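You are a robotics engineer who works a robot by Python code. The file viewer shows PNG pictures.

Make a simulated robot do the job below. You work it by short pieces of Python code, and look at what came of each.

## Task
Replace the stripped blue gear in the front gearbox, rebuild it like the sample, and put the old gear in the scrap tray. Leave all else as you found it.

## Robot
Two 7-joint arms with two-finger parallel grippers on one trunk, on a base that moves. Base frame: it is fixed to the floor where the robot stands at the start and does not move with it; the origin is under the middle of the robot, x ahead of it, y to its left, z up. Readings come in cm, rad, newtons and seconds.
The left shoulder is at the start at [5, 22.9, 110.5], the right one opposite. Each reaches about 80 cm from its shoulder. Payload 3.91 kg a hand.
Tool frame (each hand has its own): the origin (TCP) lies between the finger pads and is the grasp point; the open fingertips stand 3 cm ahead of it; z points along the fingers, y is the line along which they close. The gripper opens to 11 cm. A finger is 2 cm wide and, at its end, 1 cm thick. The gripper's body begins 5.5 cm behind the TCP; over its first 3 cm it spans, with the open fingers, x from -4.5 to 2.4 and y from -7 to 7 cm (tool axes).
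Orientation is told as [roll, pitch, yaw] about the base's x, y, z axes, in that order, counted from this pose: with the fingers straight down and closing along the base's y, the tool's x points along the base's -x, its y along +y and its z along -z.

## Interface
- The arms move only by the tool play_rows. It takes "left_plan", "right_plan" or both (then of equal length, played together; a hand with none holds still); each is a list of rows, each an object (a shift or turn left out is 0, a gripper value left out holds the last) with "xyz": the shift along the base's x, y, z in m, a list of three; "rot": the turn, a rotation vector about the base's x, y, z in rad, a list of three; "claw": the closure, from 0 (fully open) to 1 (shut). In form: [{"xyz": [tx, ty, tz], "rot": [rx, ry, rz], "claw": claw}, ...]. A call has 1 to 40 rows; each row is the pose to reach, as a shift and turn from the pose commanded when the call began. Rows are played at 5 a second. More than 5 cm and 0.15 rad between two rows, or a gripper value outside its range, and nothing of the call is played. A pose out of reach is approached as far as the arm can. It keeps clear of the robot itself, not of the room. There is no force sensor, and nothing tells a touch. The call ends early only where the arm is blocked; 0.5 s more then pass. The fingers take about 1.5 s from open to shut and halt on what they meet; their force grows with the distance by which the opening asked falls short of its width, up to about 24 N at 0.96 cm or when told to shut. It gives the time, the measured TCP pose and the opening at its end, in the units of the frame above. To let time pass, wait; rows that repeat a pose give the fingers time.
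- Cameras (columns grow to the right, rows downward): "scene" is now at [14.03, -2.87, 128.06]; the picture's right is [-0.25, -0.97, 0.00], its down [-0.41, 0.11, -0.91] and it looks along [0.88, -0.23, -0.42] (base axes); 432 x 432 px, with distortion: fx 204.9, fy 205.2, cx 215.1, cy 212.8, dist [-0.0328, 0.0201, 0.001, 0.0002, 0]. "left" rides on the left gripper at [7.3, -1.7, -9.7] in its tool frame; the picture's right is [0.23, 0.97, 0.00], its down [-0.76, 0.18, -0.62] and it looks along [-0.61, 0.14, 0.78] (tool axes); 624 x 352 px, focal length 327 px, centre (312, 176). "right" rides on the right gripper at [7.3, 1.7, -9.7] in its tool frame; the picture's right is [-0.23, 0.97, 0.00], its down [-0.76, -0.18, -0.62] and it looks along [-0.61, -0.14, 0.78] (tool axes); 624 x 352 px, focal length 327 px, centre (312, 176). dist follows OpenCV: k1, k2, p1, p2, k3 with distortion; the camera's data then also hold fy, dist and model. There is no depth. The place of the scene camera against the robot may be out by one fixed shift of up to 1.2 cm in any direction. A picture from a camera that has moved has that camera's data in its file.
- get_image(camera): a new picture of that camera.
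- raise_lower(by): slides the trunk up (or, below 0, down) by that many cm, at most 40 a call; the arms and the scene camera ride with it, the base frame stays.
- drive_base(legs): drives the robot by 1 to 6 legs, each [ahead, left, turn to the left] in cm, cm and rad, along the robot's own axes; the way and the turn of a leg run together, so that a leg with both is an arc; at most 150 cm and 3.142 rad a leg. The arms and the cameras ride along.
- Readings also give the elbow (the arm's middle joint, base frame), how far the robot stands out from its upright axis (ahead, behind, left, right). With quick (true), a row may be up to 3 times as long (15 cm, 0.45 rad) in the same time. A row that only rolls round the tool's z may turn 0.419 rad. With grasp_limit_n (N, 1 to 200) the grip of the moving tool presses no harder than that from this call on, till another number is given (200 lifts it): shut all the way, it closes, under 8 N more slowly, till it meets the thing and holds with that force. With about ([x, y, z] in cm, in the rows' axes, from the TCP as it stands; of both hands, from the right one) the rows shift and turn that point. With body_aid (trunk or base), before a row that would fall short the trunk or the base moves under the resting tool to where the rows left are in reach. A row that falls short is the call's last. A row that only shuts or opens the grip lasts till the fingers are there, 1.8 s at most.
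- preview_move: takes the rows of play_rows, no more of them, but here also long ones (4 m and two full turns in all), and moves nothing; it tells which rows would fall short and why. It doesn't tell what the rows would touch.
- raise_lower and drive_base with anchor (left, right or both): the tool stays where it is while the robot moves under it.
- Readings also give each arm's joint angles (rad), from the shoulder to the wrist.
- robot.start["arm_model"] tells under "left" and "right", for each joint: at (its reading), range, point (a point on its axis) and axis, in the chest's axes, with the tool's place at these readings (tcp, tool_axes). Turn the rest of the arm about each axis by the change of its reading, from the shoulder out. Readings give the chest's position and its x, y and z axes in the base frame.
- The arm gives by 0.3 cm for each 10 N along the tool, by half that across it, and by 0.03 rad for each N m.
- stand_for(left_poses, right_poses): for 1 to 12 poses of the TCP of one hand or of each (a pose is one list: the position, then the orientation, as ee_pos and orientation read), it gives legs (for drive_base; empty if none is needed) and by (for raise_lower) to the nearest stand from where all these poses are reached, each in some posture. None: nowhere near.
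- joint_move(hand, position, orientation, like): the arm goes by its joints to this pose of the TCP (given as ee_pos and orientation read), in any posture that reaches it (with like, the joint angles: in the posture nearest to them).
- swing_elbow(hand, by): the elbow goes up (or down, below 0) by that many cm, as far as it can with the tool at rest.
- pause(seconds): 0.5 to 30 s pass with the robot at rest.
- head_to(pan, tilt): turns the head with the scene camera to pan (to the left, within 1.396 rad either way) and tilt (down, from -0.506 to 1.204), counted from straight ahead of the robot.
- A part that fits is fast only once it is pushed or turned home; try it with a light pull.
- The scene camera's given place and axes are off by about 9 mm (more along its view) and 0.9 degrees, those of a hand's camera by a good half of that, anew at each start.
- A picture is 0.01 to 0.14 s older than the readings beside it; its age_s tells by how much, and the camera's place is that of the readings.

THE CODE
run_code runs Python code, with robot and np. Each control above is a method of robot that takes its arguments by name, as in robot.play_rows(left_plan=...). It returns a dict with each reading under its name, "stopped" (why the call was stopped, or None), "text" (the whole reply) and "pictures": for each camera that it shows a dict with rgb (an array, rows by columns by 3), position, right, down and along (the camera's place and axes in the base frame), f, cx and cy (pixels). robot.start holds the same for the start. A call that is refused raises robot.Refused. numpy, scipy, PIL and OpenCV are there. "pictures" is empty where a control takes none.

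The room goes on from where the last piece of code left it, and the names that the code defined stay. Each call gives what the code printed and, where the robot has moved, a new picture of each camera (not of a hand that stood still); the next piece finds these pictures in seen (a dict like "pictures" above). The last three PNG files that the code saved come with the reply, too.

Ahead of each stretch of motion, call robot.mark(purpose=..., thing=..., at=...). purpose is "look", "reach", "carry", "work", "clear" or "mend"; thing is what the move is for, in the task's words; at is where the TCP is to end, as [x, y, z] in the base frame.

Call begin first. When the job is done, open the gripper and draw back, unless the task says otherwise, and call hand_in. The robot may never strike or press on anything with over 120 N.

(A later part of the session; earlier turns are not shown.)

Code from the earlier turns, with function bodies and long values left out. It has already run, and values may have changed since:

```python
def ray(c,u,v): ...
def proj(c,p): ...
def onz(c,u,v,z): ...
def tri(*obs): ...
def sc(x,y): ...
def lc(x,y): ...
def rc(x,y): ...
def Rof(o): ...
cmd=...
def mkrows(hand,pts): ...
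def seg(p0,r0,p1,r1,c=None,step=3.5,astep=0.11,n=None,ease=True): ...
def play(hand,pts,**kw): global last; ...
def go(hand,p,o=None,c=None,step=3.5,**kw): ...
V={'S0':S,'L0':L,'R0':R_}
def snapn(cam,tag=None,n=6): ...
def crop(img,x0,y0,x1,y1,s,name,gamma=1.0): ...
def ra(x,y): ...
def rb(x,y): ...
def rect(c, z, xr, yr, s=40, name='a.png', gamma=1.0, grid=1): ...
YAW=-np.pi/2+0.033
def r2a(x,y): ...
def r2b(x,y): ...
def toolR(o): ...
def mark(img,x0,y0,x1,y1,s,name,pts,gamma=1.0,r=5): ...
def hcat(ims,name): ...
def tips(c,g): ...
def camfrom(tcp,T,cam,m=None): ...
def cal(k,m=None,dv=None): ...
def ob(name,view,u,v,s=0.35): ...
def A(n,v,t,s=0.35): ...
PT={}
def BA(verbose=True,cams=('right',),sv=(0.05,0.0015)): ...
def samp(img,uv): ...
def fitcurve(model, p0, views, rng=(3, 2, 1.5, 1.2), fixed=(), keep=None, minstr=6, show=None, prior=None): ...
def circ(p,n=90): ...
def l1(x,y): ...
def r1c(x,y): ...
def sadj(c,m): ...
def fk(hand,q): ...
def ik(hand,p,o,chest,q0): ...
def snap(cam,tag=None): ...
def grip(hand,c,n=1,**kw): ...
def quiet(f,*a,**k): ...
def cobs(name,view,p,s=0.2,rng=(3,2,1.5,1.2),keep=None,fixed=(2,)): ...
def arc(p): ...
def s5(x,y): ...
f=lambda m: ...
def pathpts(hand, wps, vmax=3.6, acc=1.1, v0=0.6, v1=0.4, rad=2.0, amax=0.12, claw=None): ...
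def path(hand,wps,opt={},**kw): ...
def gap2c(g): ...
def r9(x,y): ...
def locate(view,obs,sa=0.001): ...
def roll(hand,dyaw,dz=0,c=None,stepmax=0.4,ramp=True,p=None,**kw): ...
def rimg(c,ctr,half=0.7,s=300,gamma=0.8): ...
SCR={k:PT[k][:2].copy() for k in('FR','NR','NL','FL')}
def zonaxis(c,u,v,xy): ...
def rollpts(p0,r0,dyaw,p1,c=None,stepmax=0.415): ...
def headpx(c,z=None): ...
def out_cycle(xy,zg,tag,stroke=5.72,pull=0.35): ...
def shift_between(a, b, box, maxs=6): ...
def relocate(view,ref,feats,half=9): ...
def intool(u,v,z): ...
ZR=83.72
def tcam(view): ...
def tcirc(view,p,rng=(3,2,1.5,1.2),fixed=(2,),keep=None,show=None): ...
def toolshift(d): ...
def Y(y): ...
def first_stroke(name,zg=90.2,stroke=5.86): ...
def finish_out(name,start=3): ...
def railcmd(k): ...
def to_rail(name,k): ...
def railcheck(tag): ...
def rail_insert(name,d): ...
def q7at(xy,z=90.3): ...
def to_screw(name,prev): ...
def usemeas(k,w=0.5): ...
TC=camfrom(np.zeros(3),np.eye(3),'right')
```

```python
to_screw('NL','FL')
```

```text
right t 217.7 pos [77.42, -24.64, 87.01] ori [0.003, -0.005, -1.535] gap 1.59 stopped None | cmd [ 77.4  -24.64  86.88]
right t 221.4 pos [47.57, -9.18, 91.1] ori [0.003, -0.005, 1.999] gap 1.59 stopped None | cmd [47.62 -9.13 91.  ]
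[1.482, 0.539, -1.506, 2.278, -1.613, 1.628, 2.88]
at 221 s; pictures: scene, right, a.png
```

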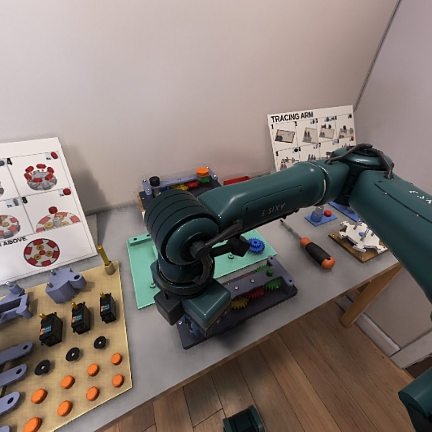

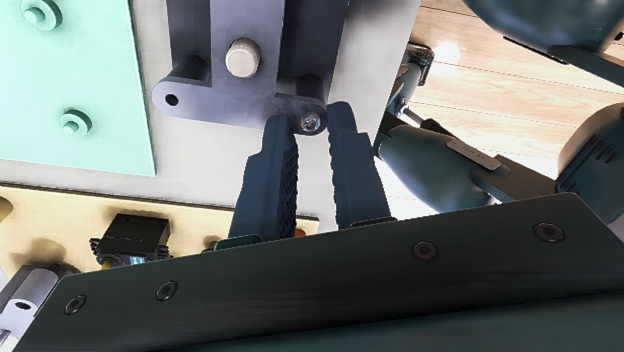

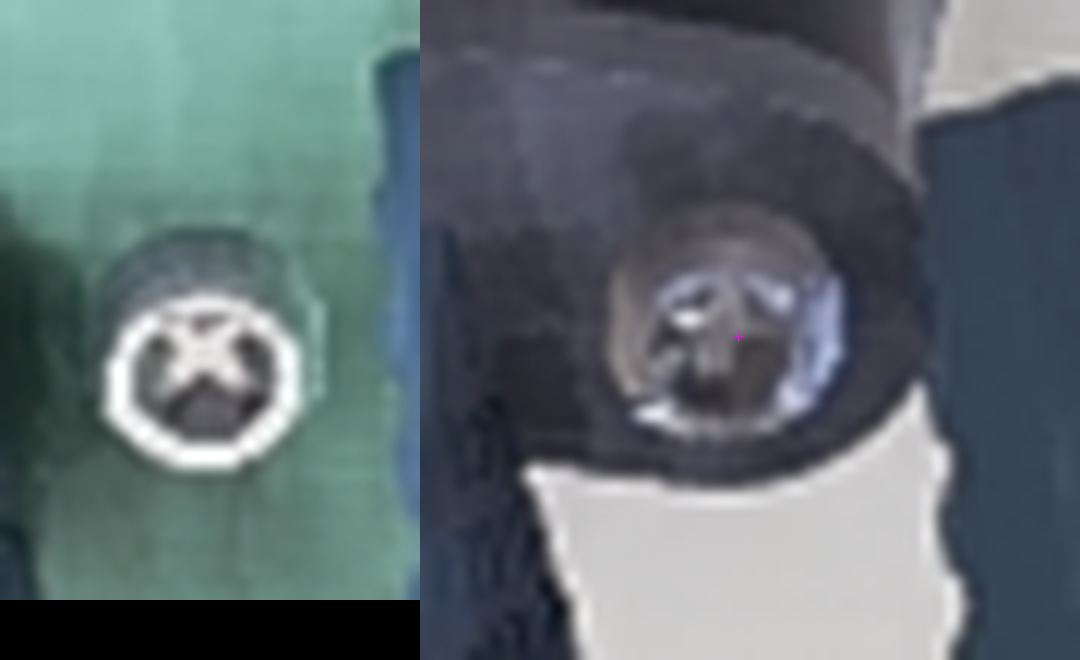

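```python
robot.mark(purpose='work',thing='unscrew the near left screw',at=[*SCR['NL'].round(2),90.6])
first_stroke('NL',zg=90.23,stroke=5.80)
r=out_cycle(SCR['NL'],90.29,'NL2',stroke=5.83,pull=0.08)
hcat([mark(V[k]['rgb'],295,108,330,152,9,None,[],0.7) for k in('NL1o','NL1c','NL2o','NL2c')],'a.png')
```

```text
NL t 226.1 gap 0.78 0.78 z0 90.34 end [47.56, -9.13, 90.35] -2.913 None
NL2 t 234.5 gap 0.81 0.8 z0 90.39 end [47.64, -9.24, 90.57] [0.005, -0.001, 1.513] dz 0.18 None
at 234 s; pictures: scene, right, a.png
```

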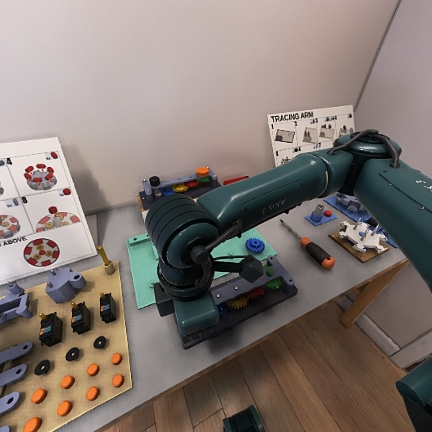

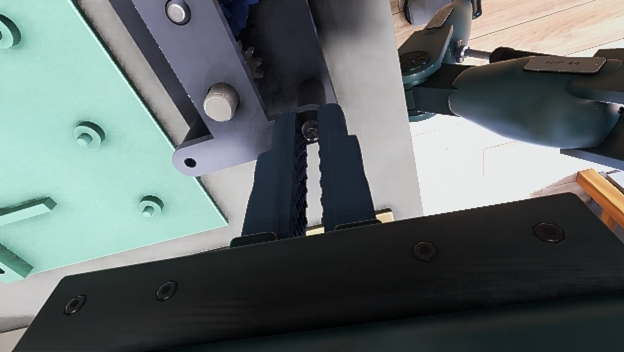

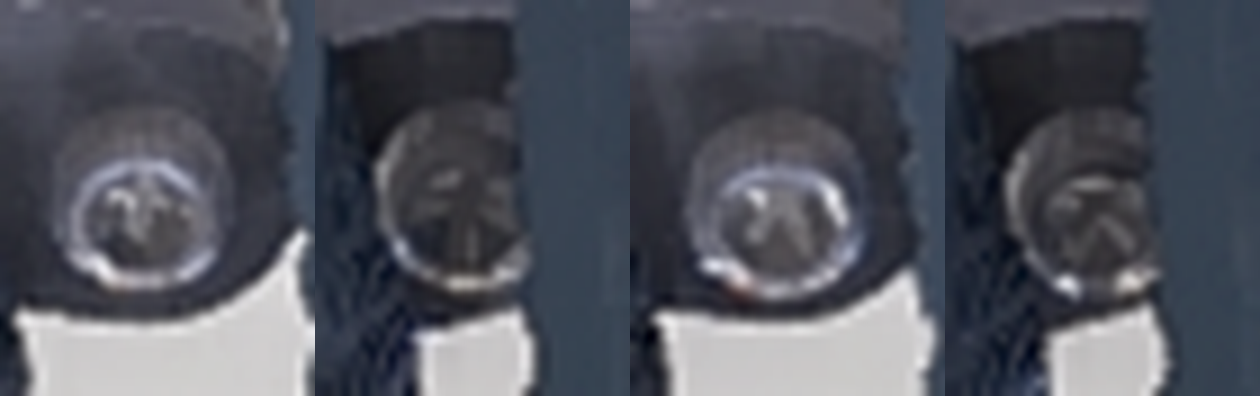

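```python
finish_out('NL')
```

```text
NL3 t 242.8 gap 0.77 0.77 z0 90.39 end [47.61, -9.13, 90.47] [0.005, -0.002, 1.51] dz 0.08 None
NL4 t 251.0 gap 0.79 0.79 z0 90.35 end [47.6, -9.19, 90.59] [0.0, -0.002, 1.512] dz 0.24 None
NL5 t 259.3 gap 0.8 0.79 z0 90.6 end [47.58, -9.13, 90.54] [0.006, -0.002, 1.512] dz -0.06 None
NL6 t 267.8 gap 0.79 0.79 z0 90.56 end [47.65, -9.22, 90.88] [-0.002, -0.001, 1.513] dz 0.32 None
[47.61827317 -9.12979603 90.92      ]
at 268 s; pictures: scene, right, a.png, b.png
```

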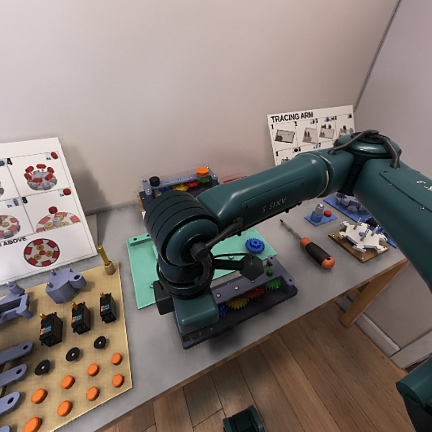

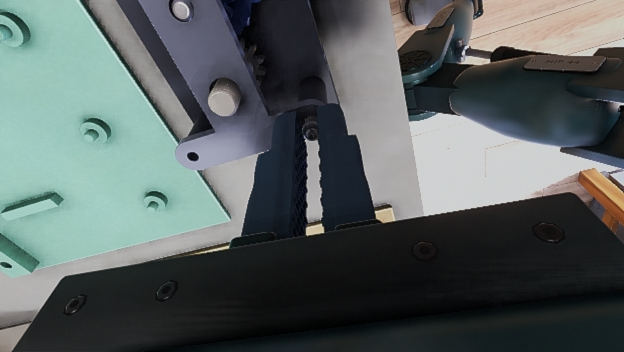

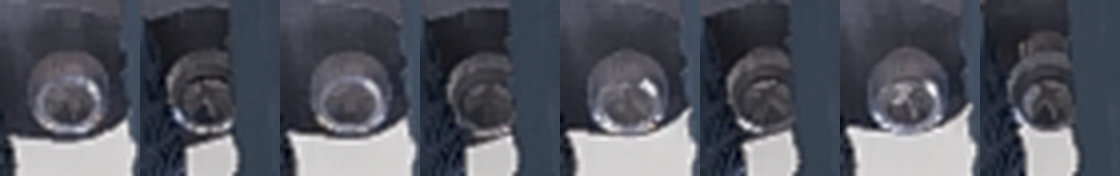

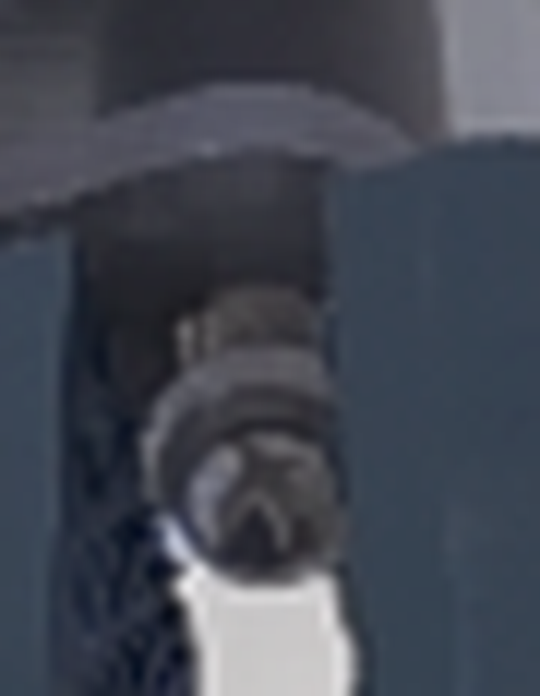

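```python
print((cmd['right'][1].inv()*Rof(Y(YAW))).as_rotvec())
h=railcmd(3); p=cmd['right'][0]
robot.mark(purpose='carry',thing='screw to the rail of the mat',at=[*h[:2].round(2),86.88])
r=path('right',[p+[0,0,3.0],([*h[:2],92.3],Y(YAW)),[*h[:2],88.4]],rad=[1.0,2.5],v0=0.3,amax=0.2,opt=dict(quick=True))
c=snapn('right','NLr',10); z=88.4-ZR+0.02
a=tcirc('NLr',[0,0,z,0.295],rng=(3,2,1.5,1.2),fixed=(2,3),keep=lambda i,X,uv:(uv[:,0]<316.5)&(uv[:,1]<112.5)); print(a.round(3))
mark(c['rgb'],295,95,330,145,18,'a.png',np.vstack([proj(TC,circ(a,16)[0]),proj(TC,[[0,0,2.74],[0,0,3.9],[0.2,0,3.9],[0,0.2,3.9],[0,-0.2,3.9]])]),0.8)
```

```text
[ 0.    0.   -3.05]
right t 272.4 pos [77.34, -21.17, 88.48] ori [0.002, -0.005, -1.533] gap 0.79 stopped None | cmd [ 77.29 -21.11  88.4 ]
[-0.032  0.04   4.7    0.295]
at 272 s; pictures: scene, right, a.png
```

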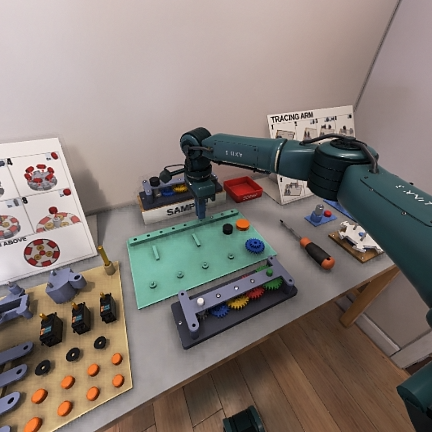

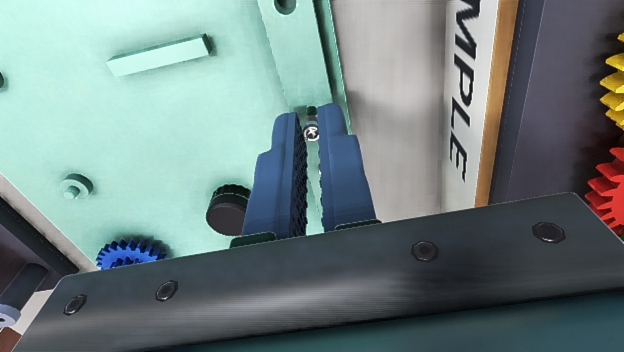

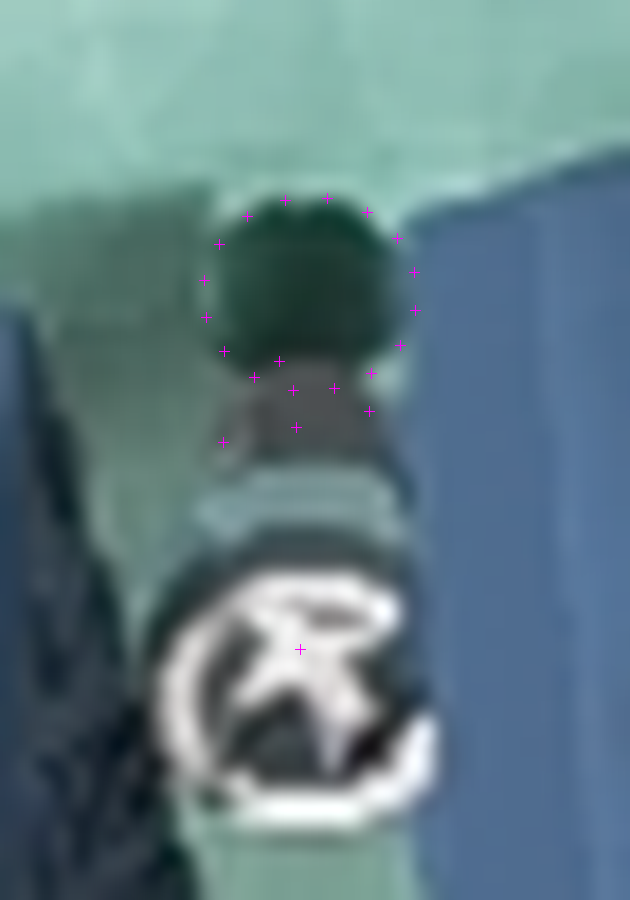

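```python
try: rail_insert('NL',[0.04,0.03])
except Exception as e: print('no neighbour hole in view',e)
```

```text
right t 273.8 pos [77.29, -21.08, 86.99] ori [0.002, -0.005, -1.533] gap 0.79 stopped None | cmd [ 77.32 -21.07  86.88]
numpy/_core/fromnumeric.py:3860: RuntimeWarning: Mean of empty slice.
  return _methods._mean(a, axis=axis, dtype=dtype,
numpy/_core/_methods.py:144: RuntimeWarning: invalid value encountered in scalar divide
  ret = ret.dtype.type(ret / rcount)
[3.6  0.   3.18 0.29]
at 274 s; pictures: scene, right, a.png
```

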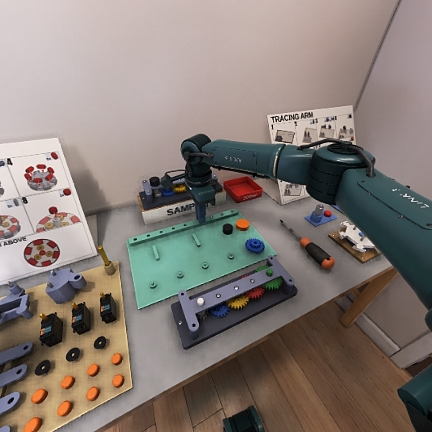

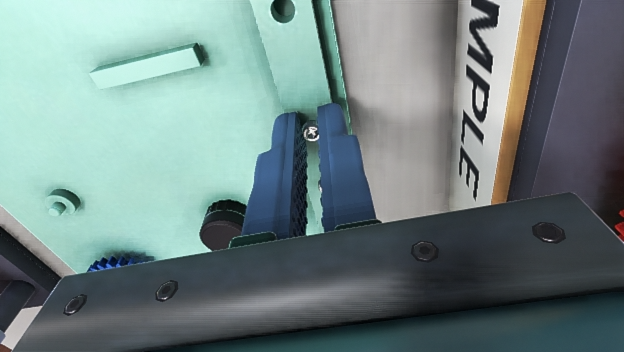

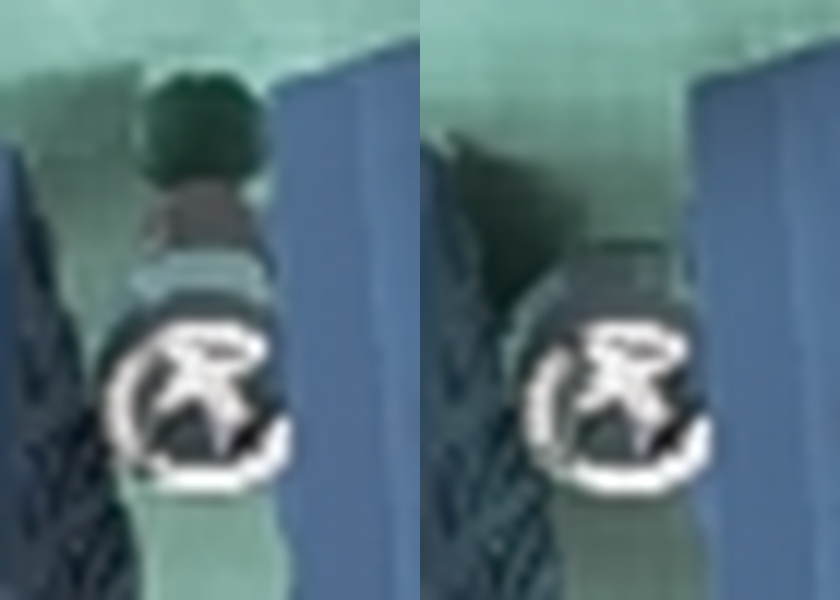

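```python
p=cmd['right'][0]
robot.mark(purpose='clear',thing='screw in the rail',at=(p+[0,0,4]).round(2).tolist())
r=grip('right',gap2c(1.6)); snapn('right','NLro',4)
ctr=(PT['NR']+PT['FR']+PT['NL']+PT['FL'])/4; print(ctr)
BR_HOME=np.array([51.1,-19.62,89.45])
robot.mark(purpose='reach',thing='bridge plate of the front gearbox',at=BR_HOME.tolist())
r=path('right',[p+[0,0,4.5],[51.1,-19.62,93.3],BR_HOME],rad=[2.5,2.0],claw=lambda f:gap2c(1.6 if f<0.15 else 4.0))
c=snapn('right','B0',8)
hcat([mark(V['NLr']['rgb'],95,25,225,85,5,None,[]),mark(V['R9']['rgb'],560,70,624,110,8,None,[])],'a.png')
hcat([mark(V['FLa']['rgb'],0,110,100,150,8,None,[]),mark(V['NLro']['rgb'],295,100,330,150,8,None,[])],'b.png')
hcat([mark(V[k]['rgb'],240,0,380,220,4,None,[]) for k in('R16','B0')],'c.png')
```

```text
right t 274.4 pos [77.29, -21.08, 86.96] ori [0.004, -0.002, -1.536] gap 1.61 stopped None | cmd [ 77.32 -21.07  86.88]
[ 51.10363873 -19.61607432  87.5507173 ]
right t 277.5 pos [51.09, -19.74, 89.64] ori [0.004, -0.002, -1.536] gap 4.0 stopped None | cmd [ 51.1  -19.62  89.45]
at 277 s; pictures: scene, right, a.png, b.png, c.png
```

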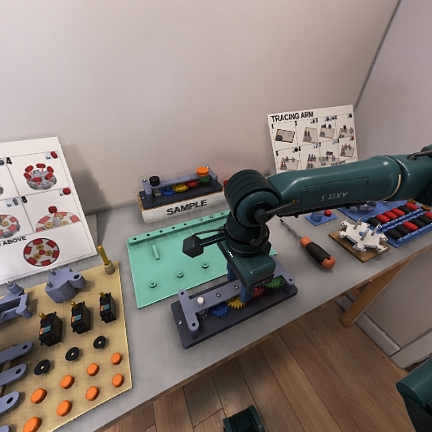

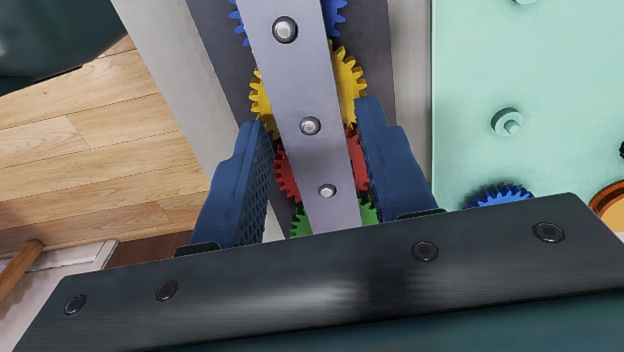

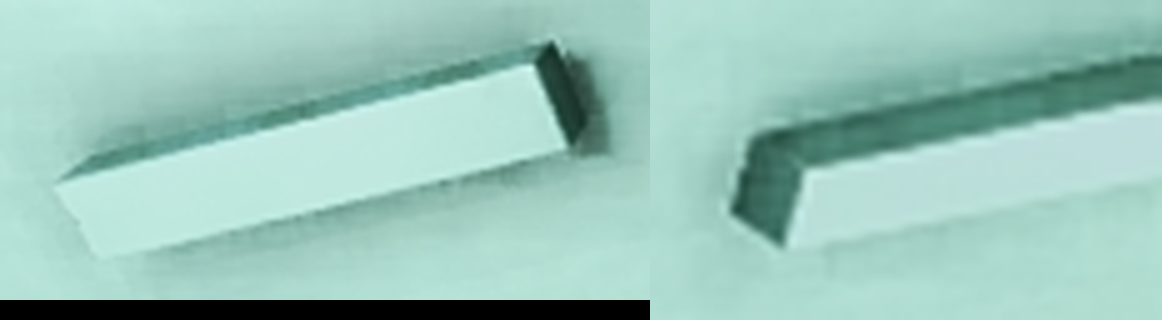

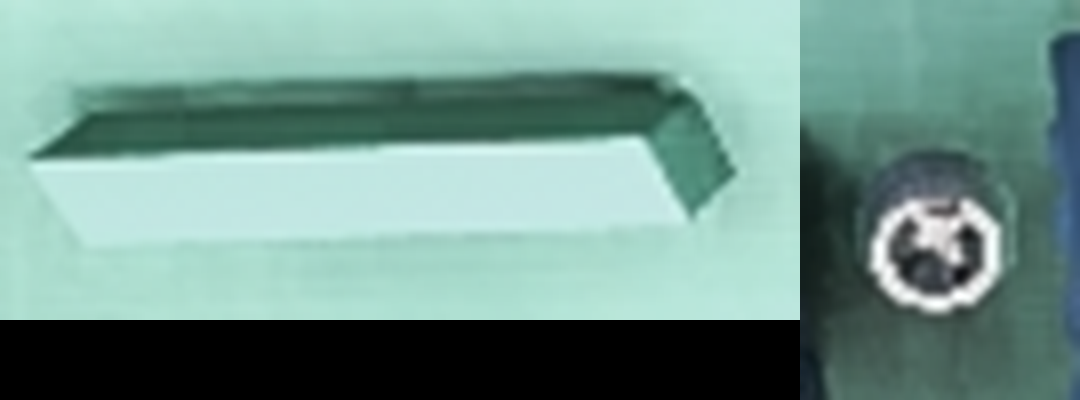

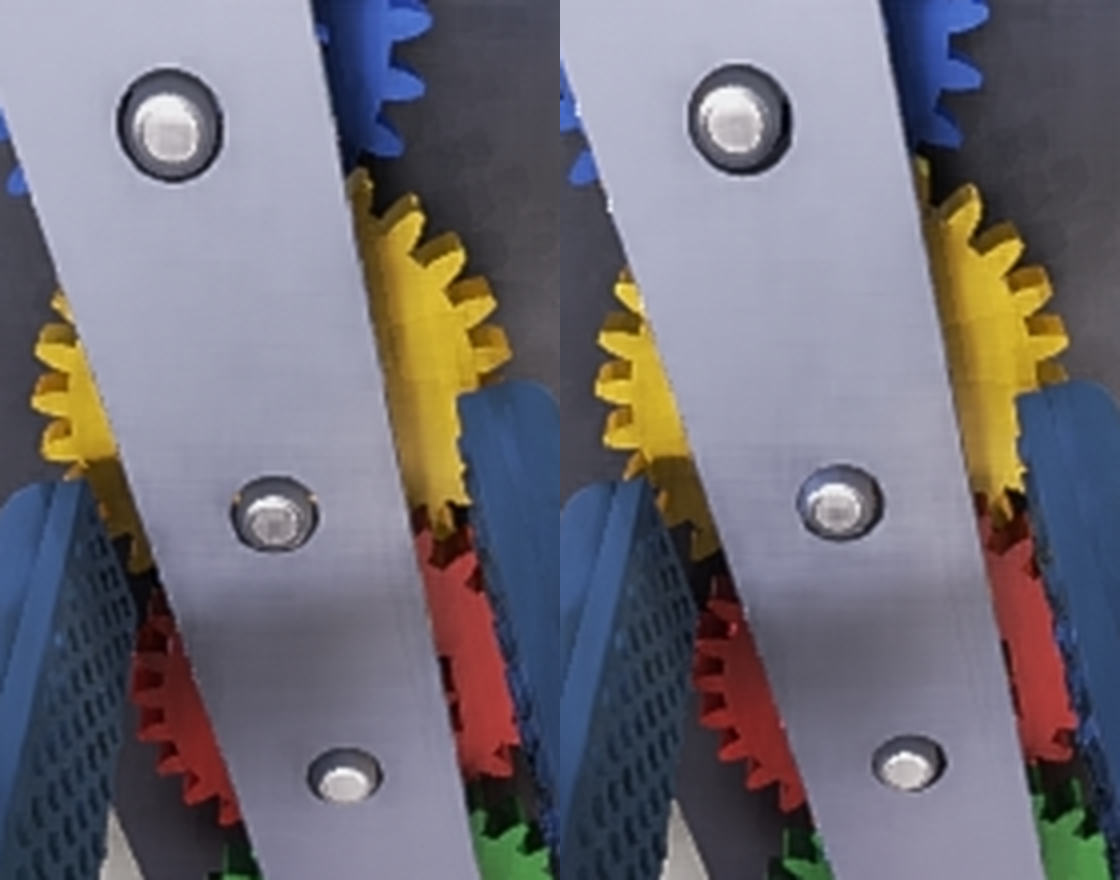

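```python
usemeas('NLr');cn=cal('NLr');c9=cal('R9');cf=cal('FLa')
a=tri((cn,95+55/5,25+187/5),(c9,560+(806-650)/8,70+172/8)); b=tri((cn,95+100/5,25+260/5),(c9,560+(783-650)/8,70+248/8)); print(a,b)
z=83.3
print([onz(cn,95+x/5,25+y/5,z).round(2) for x,y in[(55,187),(100,260),(533,63),(571,147)]])
print([onz(cf,x/8,110+y/8,z).round(2) for x,y in[(30,160),(85,248),(643,135),(692,219)]])
robot.mark(purpose='carry',thing='bridge plate to the ribs of the mat',at=(BR_HOME+[0,0,3.5]).tolist())
r=grip('right',1.0,grasp_limit_n=200)
snapn('right','B1',6)
p,rr=cmd['right']
r=play('right',seg(p,rr,p+[0,0,1.2],rr,n=4,ease=False)+seg(p+[0,0,1.2],rr,p+[0,0,3.5],rr,n=4,ease=False))
c=snapn('right','B2',6)
hcat([mark(V[k]['rgb'],220,0,400,220,3,None,[]) for k in('B1','B2')],'a.png')
s=snapn('scene',None,6); crop(s['rgb'],170,245,305,345,9,'b.png')
```

```text
(array([ 68.45, -17.09,  83.24]), [0.02, 0.02]) (array([ 68.47, -17.81,  83.23]), [0.02, 0.02])
[array([ 68.48, -17.1 ,  83.3 ]), array([ 68.5 , -17.81,  83.3 ]), array([ 73.22, -16.92,  83.3 ]), array([ 73.27, -17.67,  83.3 ])]
[array([72.73, -6.49, 83.3 ]), array([72.75, -5.71, 83.3 ]), array([68.03, -6.66, 83.3 ]), array([67.98, -5.91, 83.3 ])]
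right t 278.2 pos [51.09, -19.73, 89.63] ori [0.004, -0.002, -1.536] gap 2.7 stopped None | cmd [ 51.1  -19.62  89.45]
right t 280.2 pos [51.09, -19.64, 93.01] ori [0.004, -0.002, -1.536] gap 2.7 stopped None | cmd [ 51.1  -19.62  92.95]
at 280 s; pictures: scene, right, a.png, b.png
```

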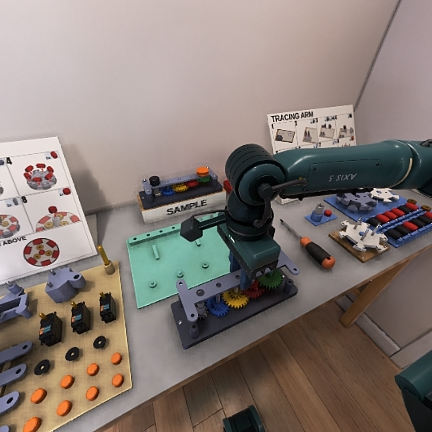

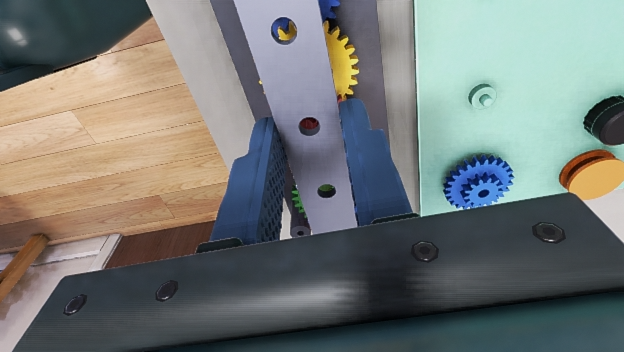

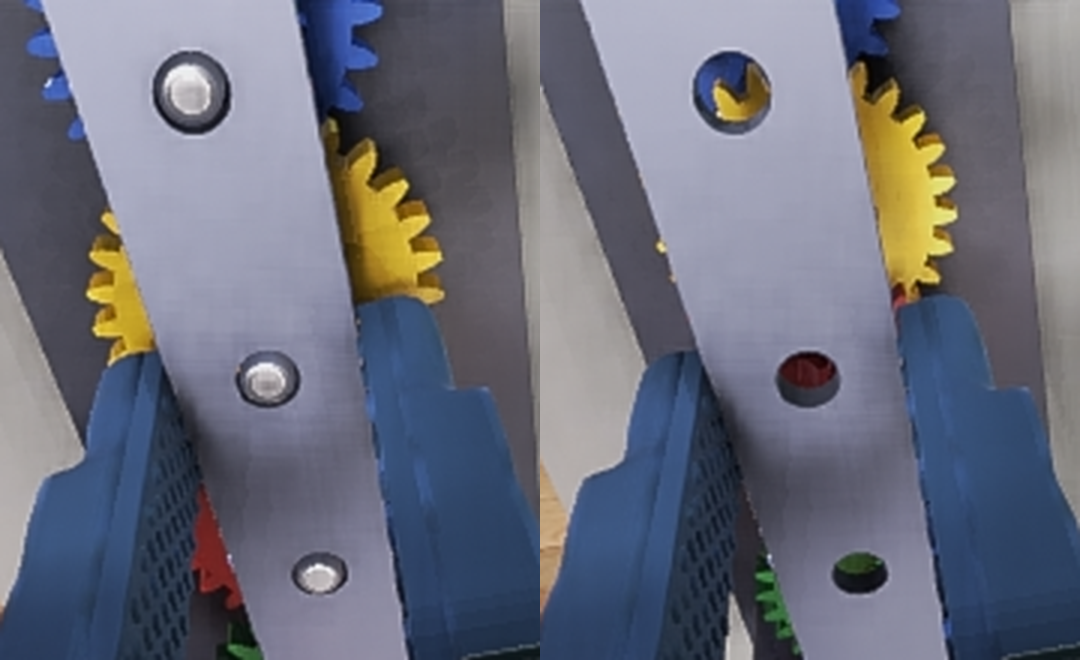

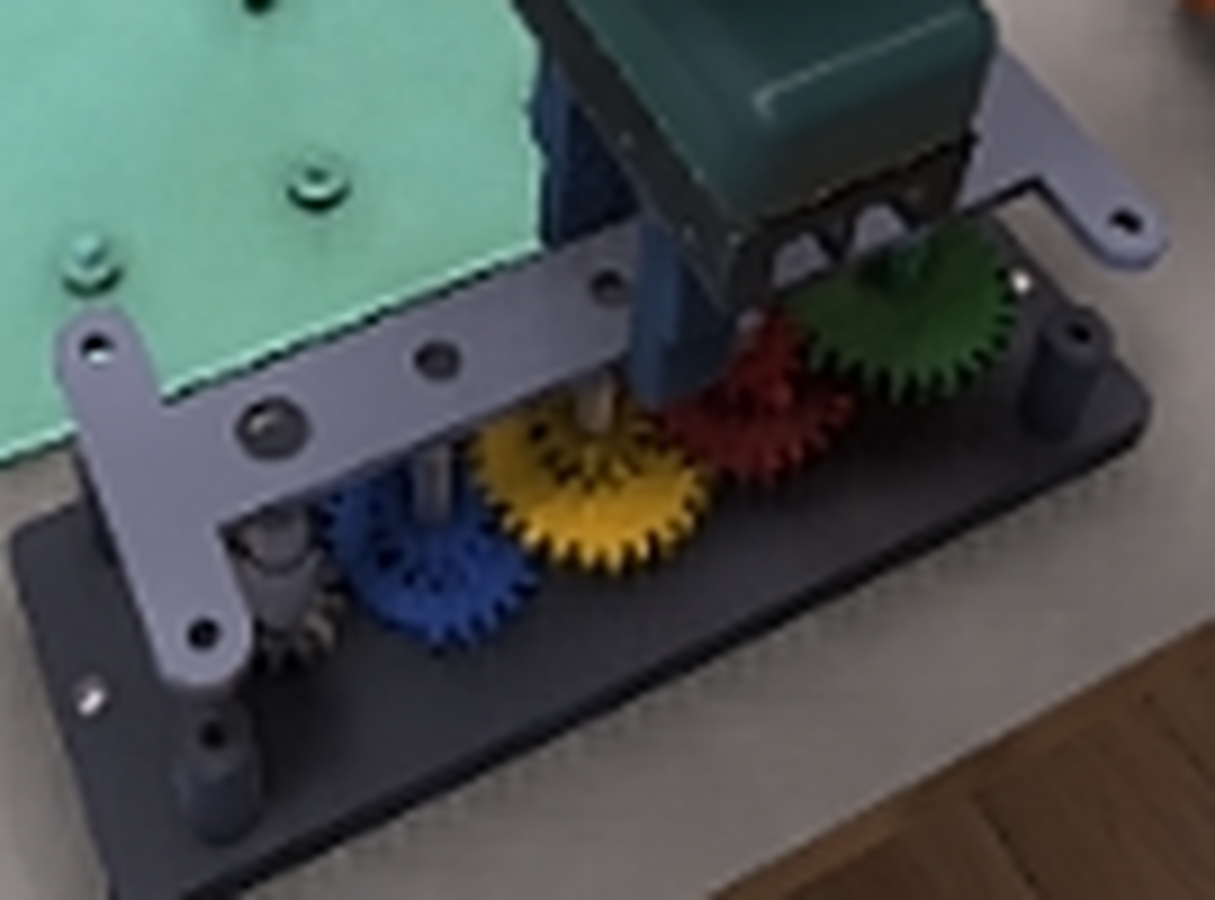

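```python
BR_PARK=np.array([70.65,-11.8,86.08])
robot.mark(purpose='carry',thing='bridge plate to the ribs of the mat',at=BR_PARK.tolist())
r=path('right',[[58,-17,93.2],[70.65,-11.8,90],BR_PARK],rad=[3.5,2.5],v1=0.25)
c=snapn('right','B3',6)
s=snapn('scene','S7',10); crop(s['rgb'],170,255,305,345,9,'b.png')
hcat([mark(V[k]['rgb'],220,0,400,220,3,None,[]) for k in('B2','B3')],'a.png')
```

```text
right t 282.5 pos [70.76, -11.69, 86.24] ori [0.005, -0.002, -1.536] gap 2.7 stopped None | cmd [ 70.65 -11.8   86.08]
at 283 s; pictures: scene, right, b.png, a.png
```

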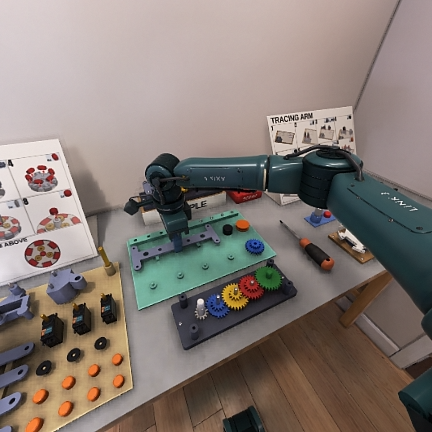

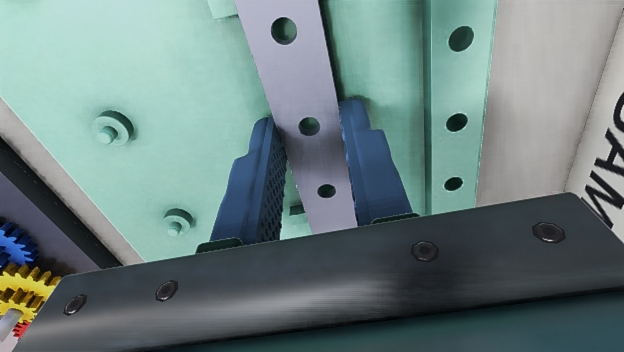

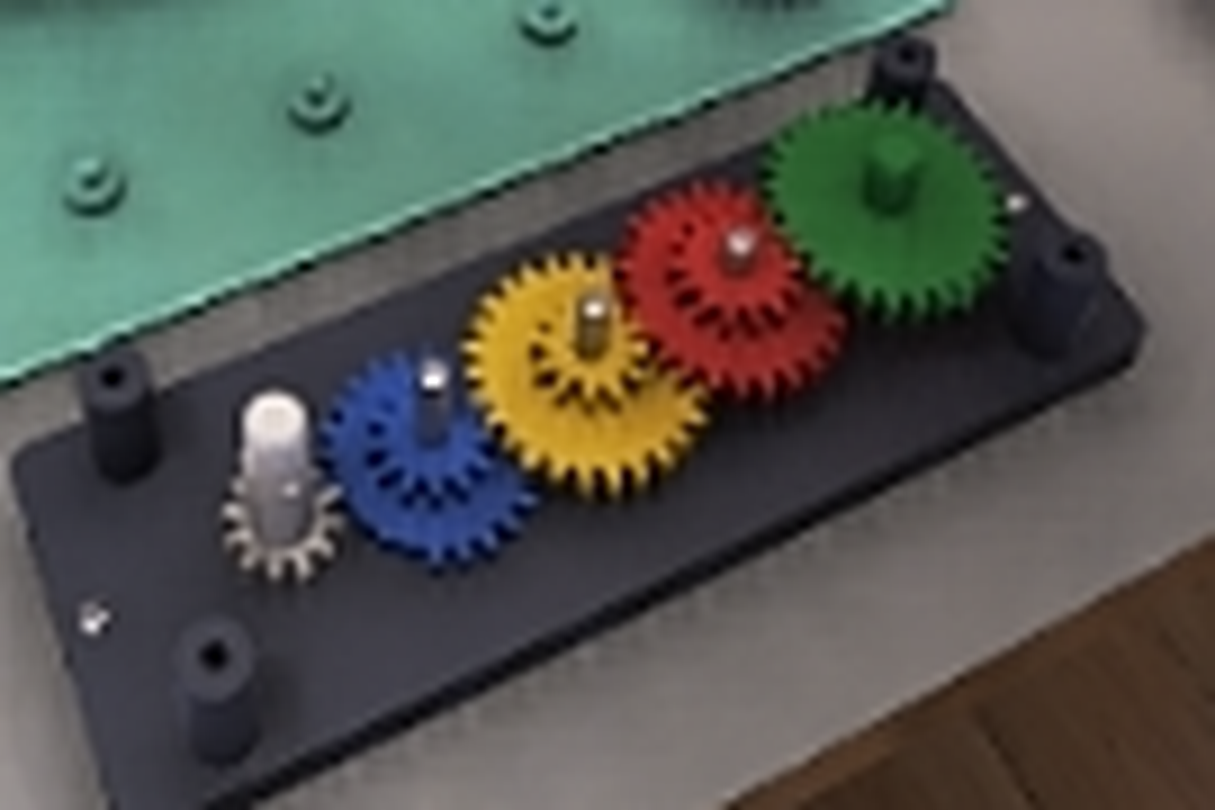

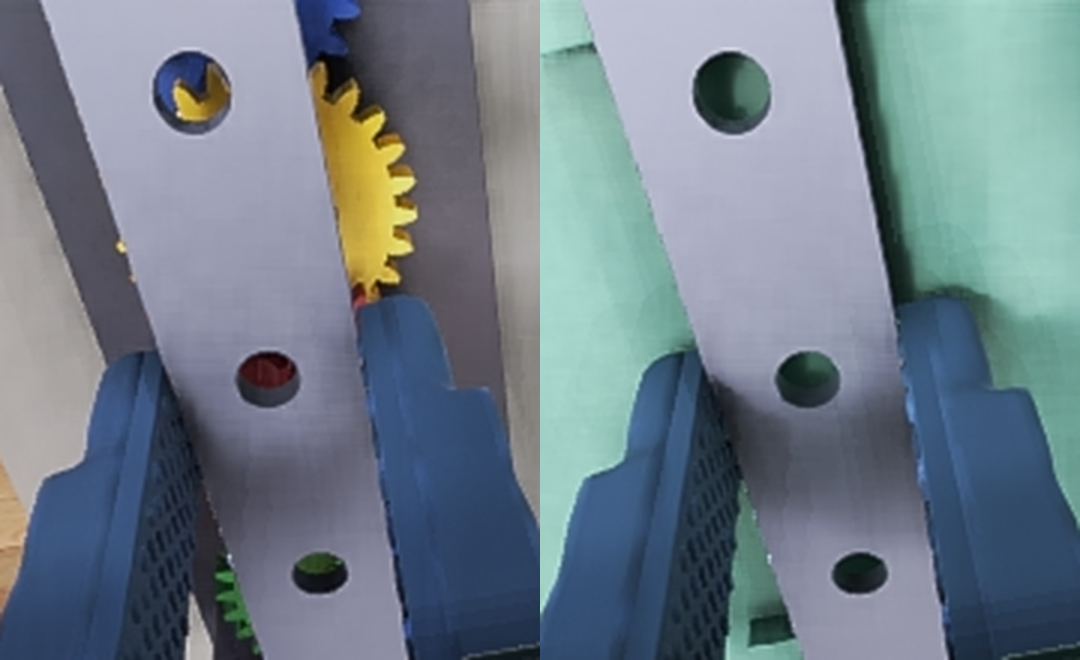

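```python
robot.mark(purpose='clear',thing='bridge plate',at=(BR_PARK+[0,0,4]).tolist())
r=grip('right',gap2c(4.0)); snapn('right','B4',6)
robot.mark(purpose='reach',thing='green gear',at=[51.32,-27.17,89.6])
r=path('right',[BR_PARK+[0,0,5],[54,-24.5,95],[51.32,-27.17,93.6]],rad=[2.5,2],claw=gap2c(4.0))
c=snapn('right','G0',8); usemeas('G0')
crop(c['rgb'],190,0,430,190,5,'a.png')
hcat([mark(V[k]['rgb'],220,0,400,220,3,None,[]) for k in('B3','B4')],'b.png')
```

```text
right t 283.1 pos [70.77, -11.81, 86.15] ori [0.005, -0.002, -1.536] gap 4.02 stopped None | cmd [ 70.65 -11.8   86.08]
right t 285.9 pos [51.26, -27.18, 93.61] ori [0.005, -0.002, -1.536] gap 4.02 stopped None | cmd [ 51.32 -27.17  93.6 ]
at 286 s; pictures: scene, right, a.png, b.png
```

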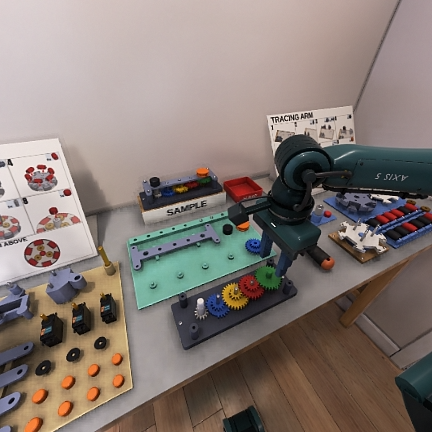

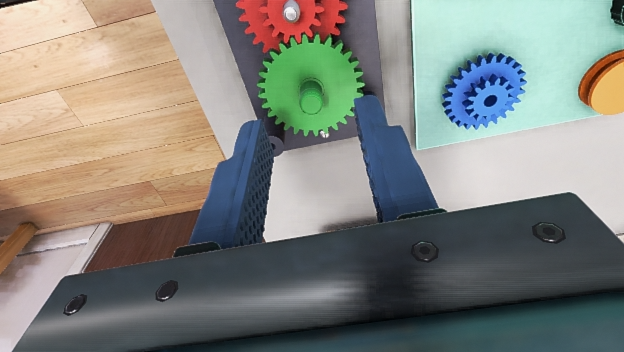

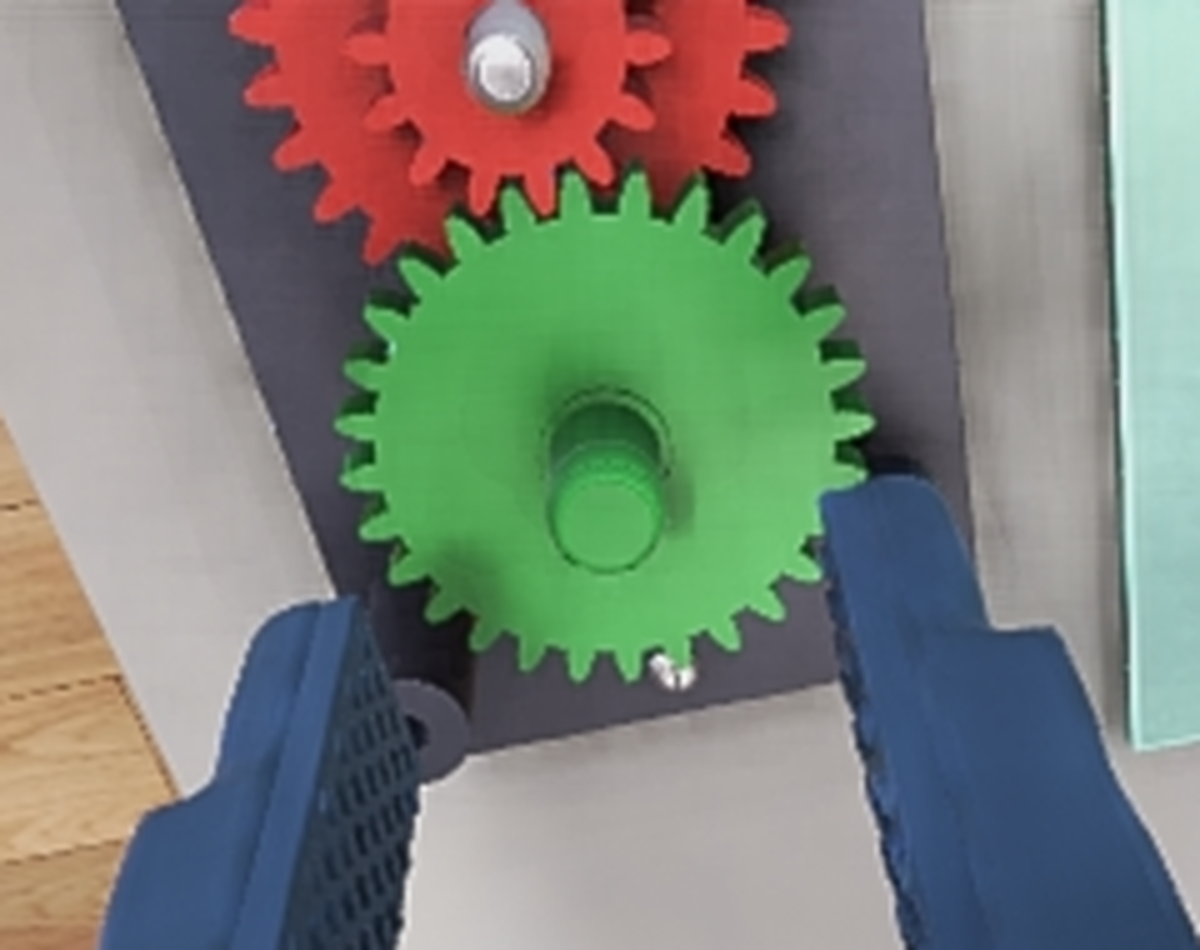

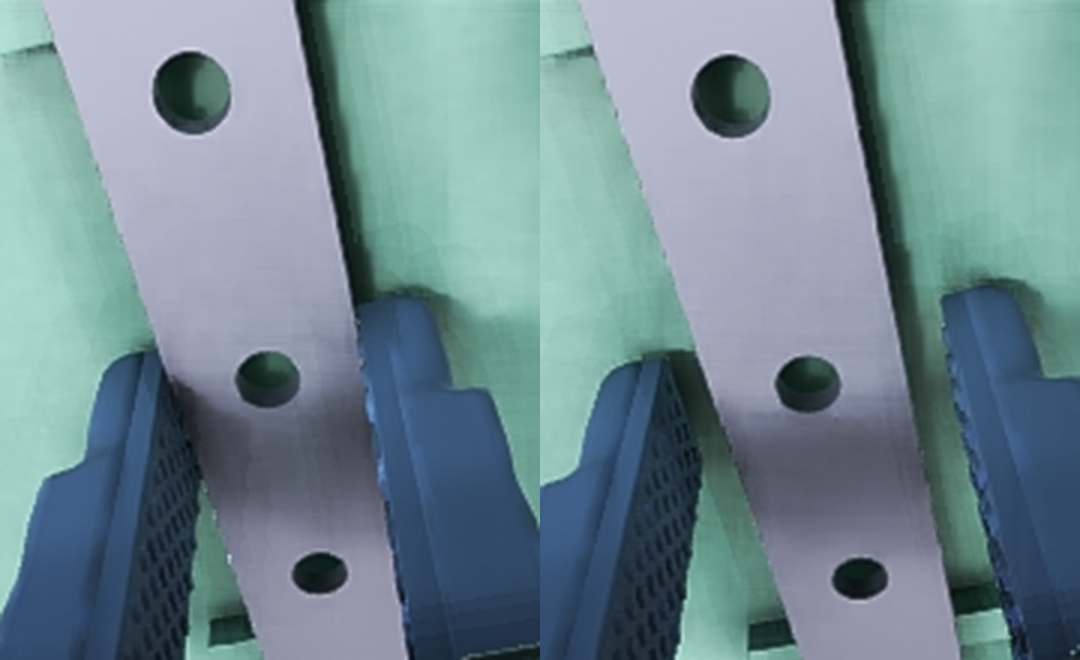

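```python
def gearmodel(N,m=0.2):
    rp=N*m/2; rb=rp*np.cos(np.radians(20)); ra=rp+m; rf=rp-1.25*m
    inv=lambda a:np.tan(a)-a
    def model(p):
        x,y,z,ph,bl=p[:5]
        rs=np.array([rp-0.7*m,rp-0.2*m,rp+0.3*m,rp+0.7*m])
        def half(r): return (np.pi*m/4-bl)/rp+inv(np.radians(20))-inv(np.arccos(np.minimum(rb/r,1)))
        h=half(rs); h2=half(rs+1e-3); X=[];T=[]
        k=ph+2*np.pi*np.arange(N)/N
        def pt(r,a): return np.stack([x+r*np.cos(a),y+r*np.sin(a),np.full_like(a,z)],-1)
        for s in(-1,1):
            for r,a,a2 in zip(rs,h,h2):
                P0=pt(r,k+s*a);X.append(P0);T.append((pt(r+1e-3,k+s*a2)-P0)*1e3)
        for r,a in((ra-0.01,k),(rf,k+np.pi/N)):
            X.append(pt(r,a));T.append(np.stack([-np.sin(a),np.cos(a),0*a],-1))
        return np.concatenate(X),np.concatenate(T)
    return model
def phase0(c,N,x,y,z,m=0.2,keep=None):
    a=np.linspace(0,2*np.pi,N*16,endpoint=False); r=N*m/2
    X=np.stack([x+r*np.cos(a),y+r*np.sin(a),np.full_like(a,z)],-1); uv=proj(c,X)
    ok=(uv[:,0]>1)&(uv[:,0]<623)&(uv[:,1]>1)&(uv[:,1]<351)
    if keep: ok&=keep(0,X,uv)
    Xi=np.stack([x+(r-0.4)*np.cos(a),y+(r-0.4)*np.sin(a),np.full_like(a,z)],-1)
    col=samp(c['rgb'],uv); ref=samp(c['rgb'],proj(c,Xi)); d=-np.linalg.norm(col-ref,axis=1)[ok]; d-=d.mean()
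    return np.angle((d*np.exp(1j*N*a[ok])).sum())/N
def fitgear(views,N,x,y,z,fixed=(2,),keep=None,show=None,ph=None,rng=(2,1.5,1.2,1.0)):
    if ph is None: ph=phase0(views[0],N,x,y,z,keep=keep)
    return fitcurve(gearmodel(N),[x,y,z,ph,0.02],views,fixed=fixed,keep=keep,show=show,rng=rng)
CG=cal('G0')
g=fitgear([CG],28,51.32,-27.17,86.4,fixed=(),show='a.png',keep=lambda i,X,uv:uv[:,0]<354+(uv[:,1]<94)*100)
rp=fitgear([CG],14,51.19,-22.98,86.4,show='b.png',keep=lambda i,X,uv:uv[:,1]<34)
nb=fitgear([CG,cal('R7'),cal('R24')],12,62.21,-30.96,84.62,fixed=(),show='c.png')
```

```text
fit [ 5.1333e+01 -2.7192e+01  8.6415e+01 -8.4000e-02  2.6000e-02] n 261 med 0.1
fit [ 5.1207e+01 -2.2998e+01  8.6400e+01 -1.9400e-01  2.5000e-02] n 52 med 0.11
fit [ 6.2116e+01 -3.0875e+01  8.4620e+01  2.1300e-01  2.2000e-02] n 277 med 0.3
at 286 s; pictures: a.png, b.png, c.png
```

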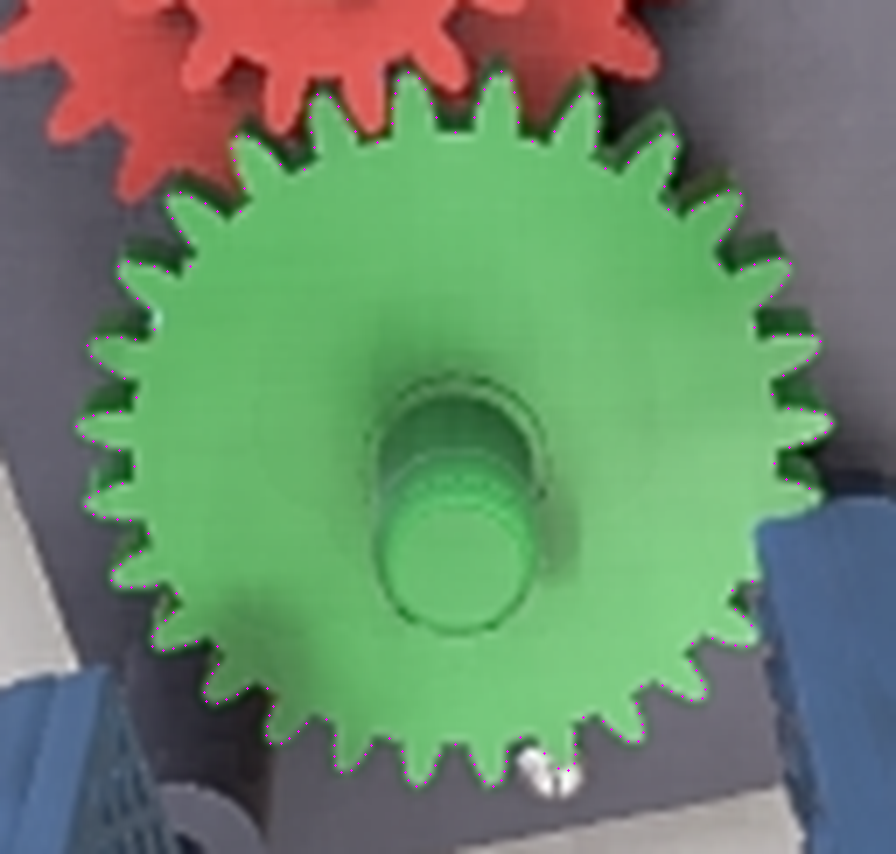

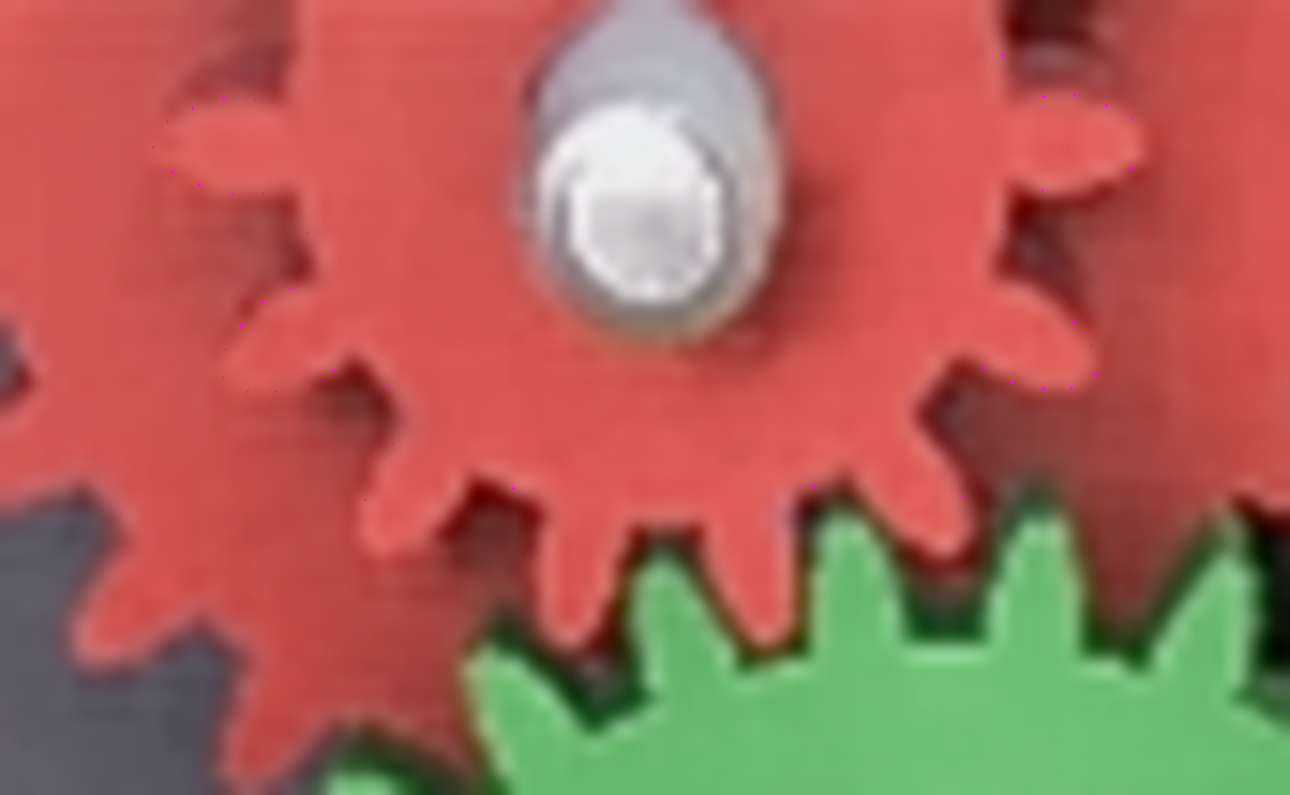

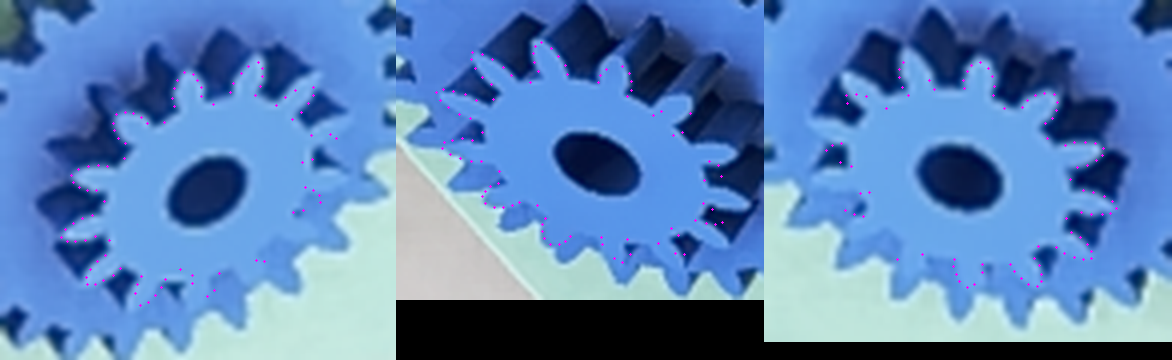

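```python
hcat([rimg(cal('R7'),[62.21,-30.96,84.62],2.9,110,1.0),rimg(cal('R24'),[62.21,-30.96,83.85],2.9,110,1.0)],'a.png')
```

```text
at 286 s; pictures: a.png
```

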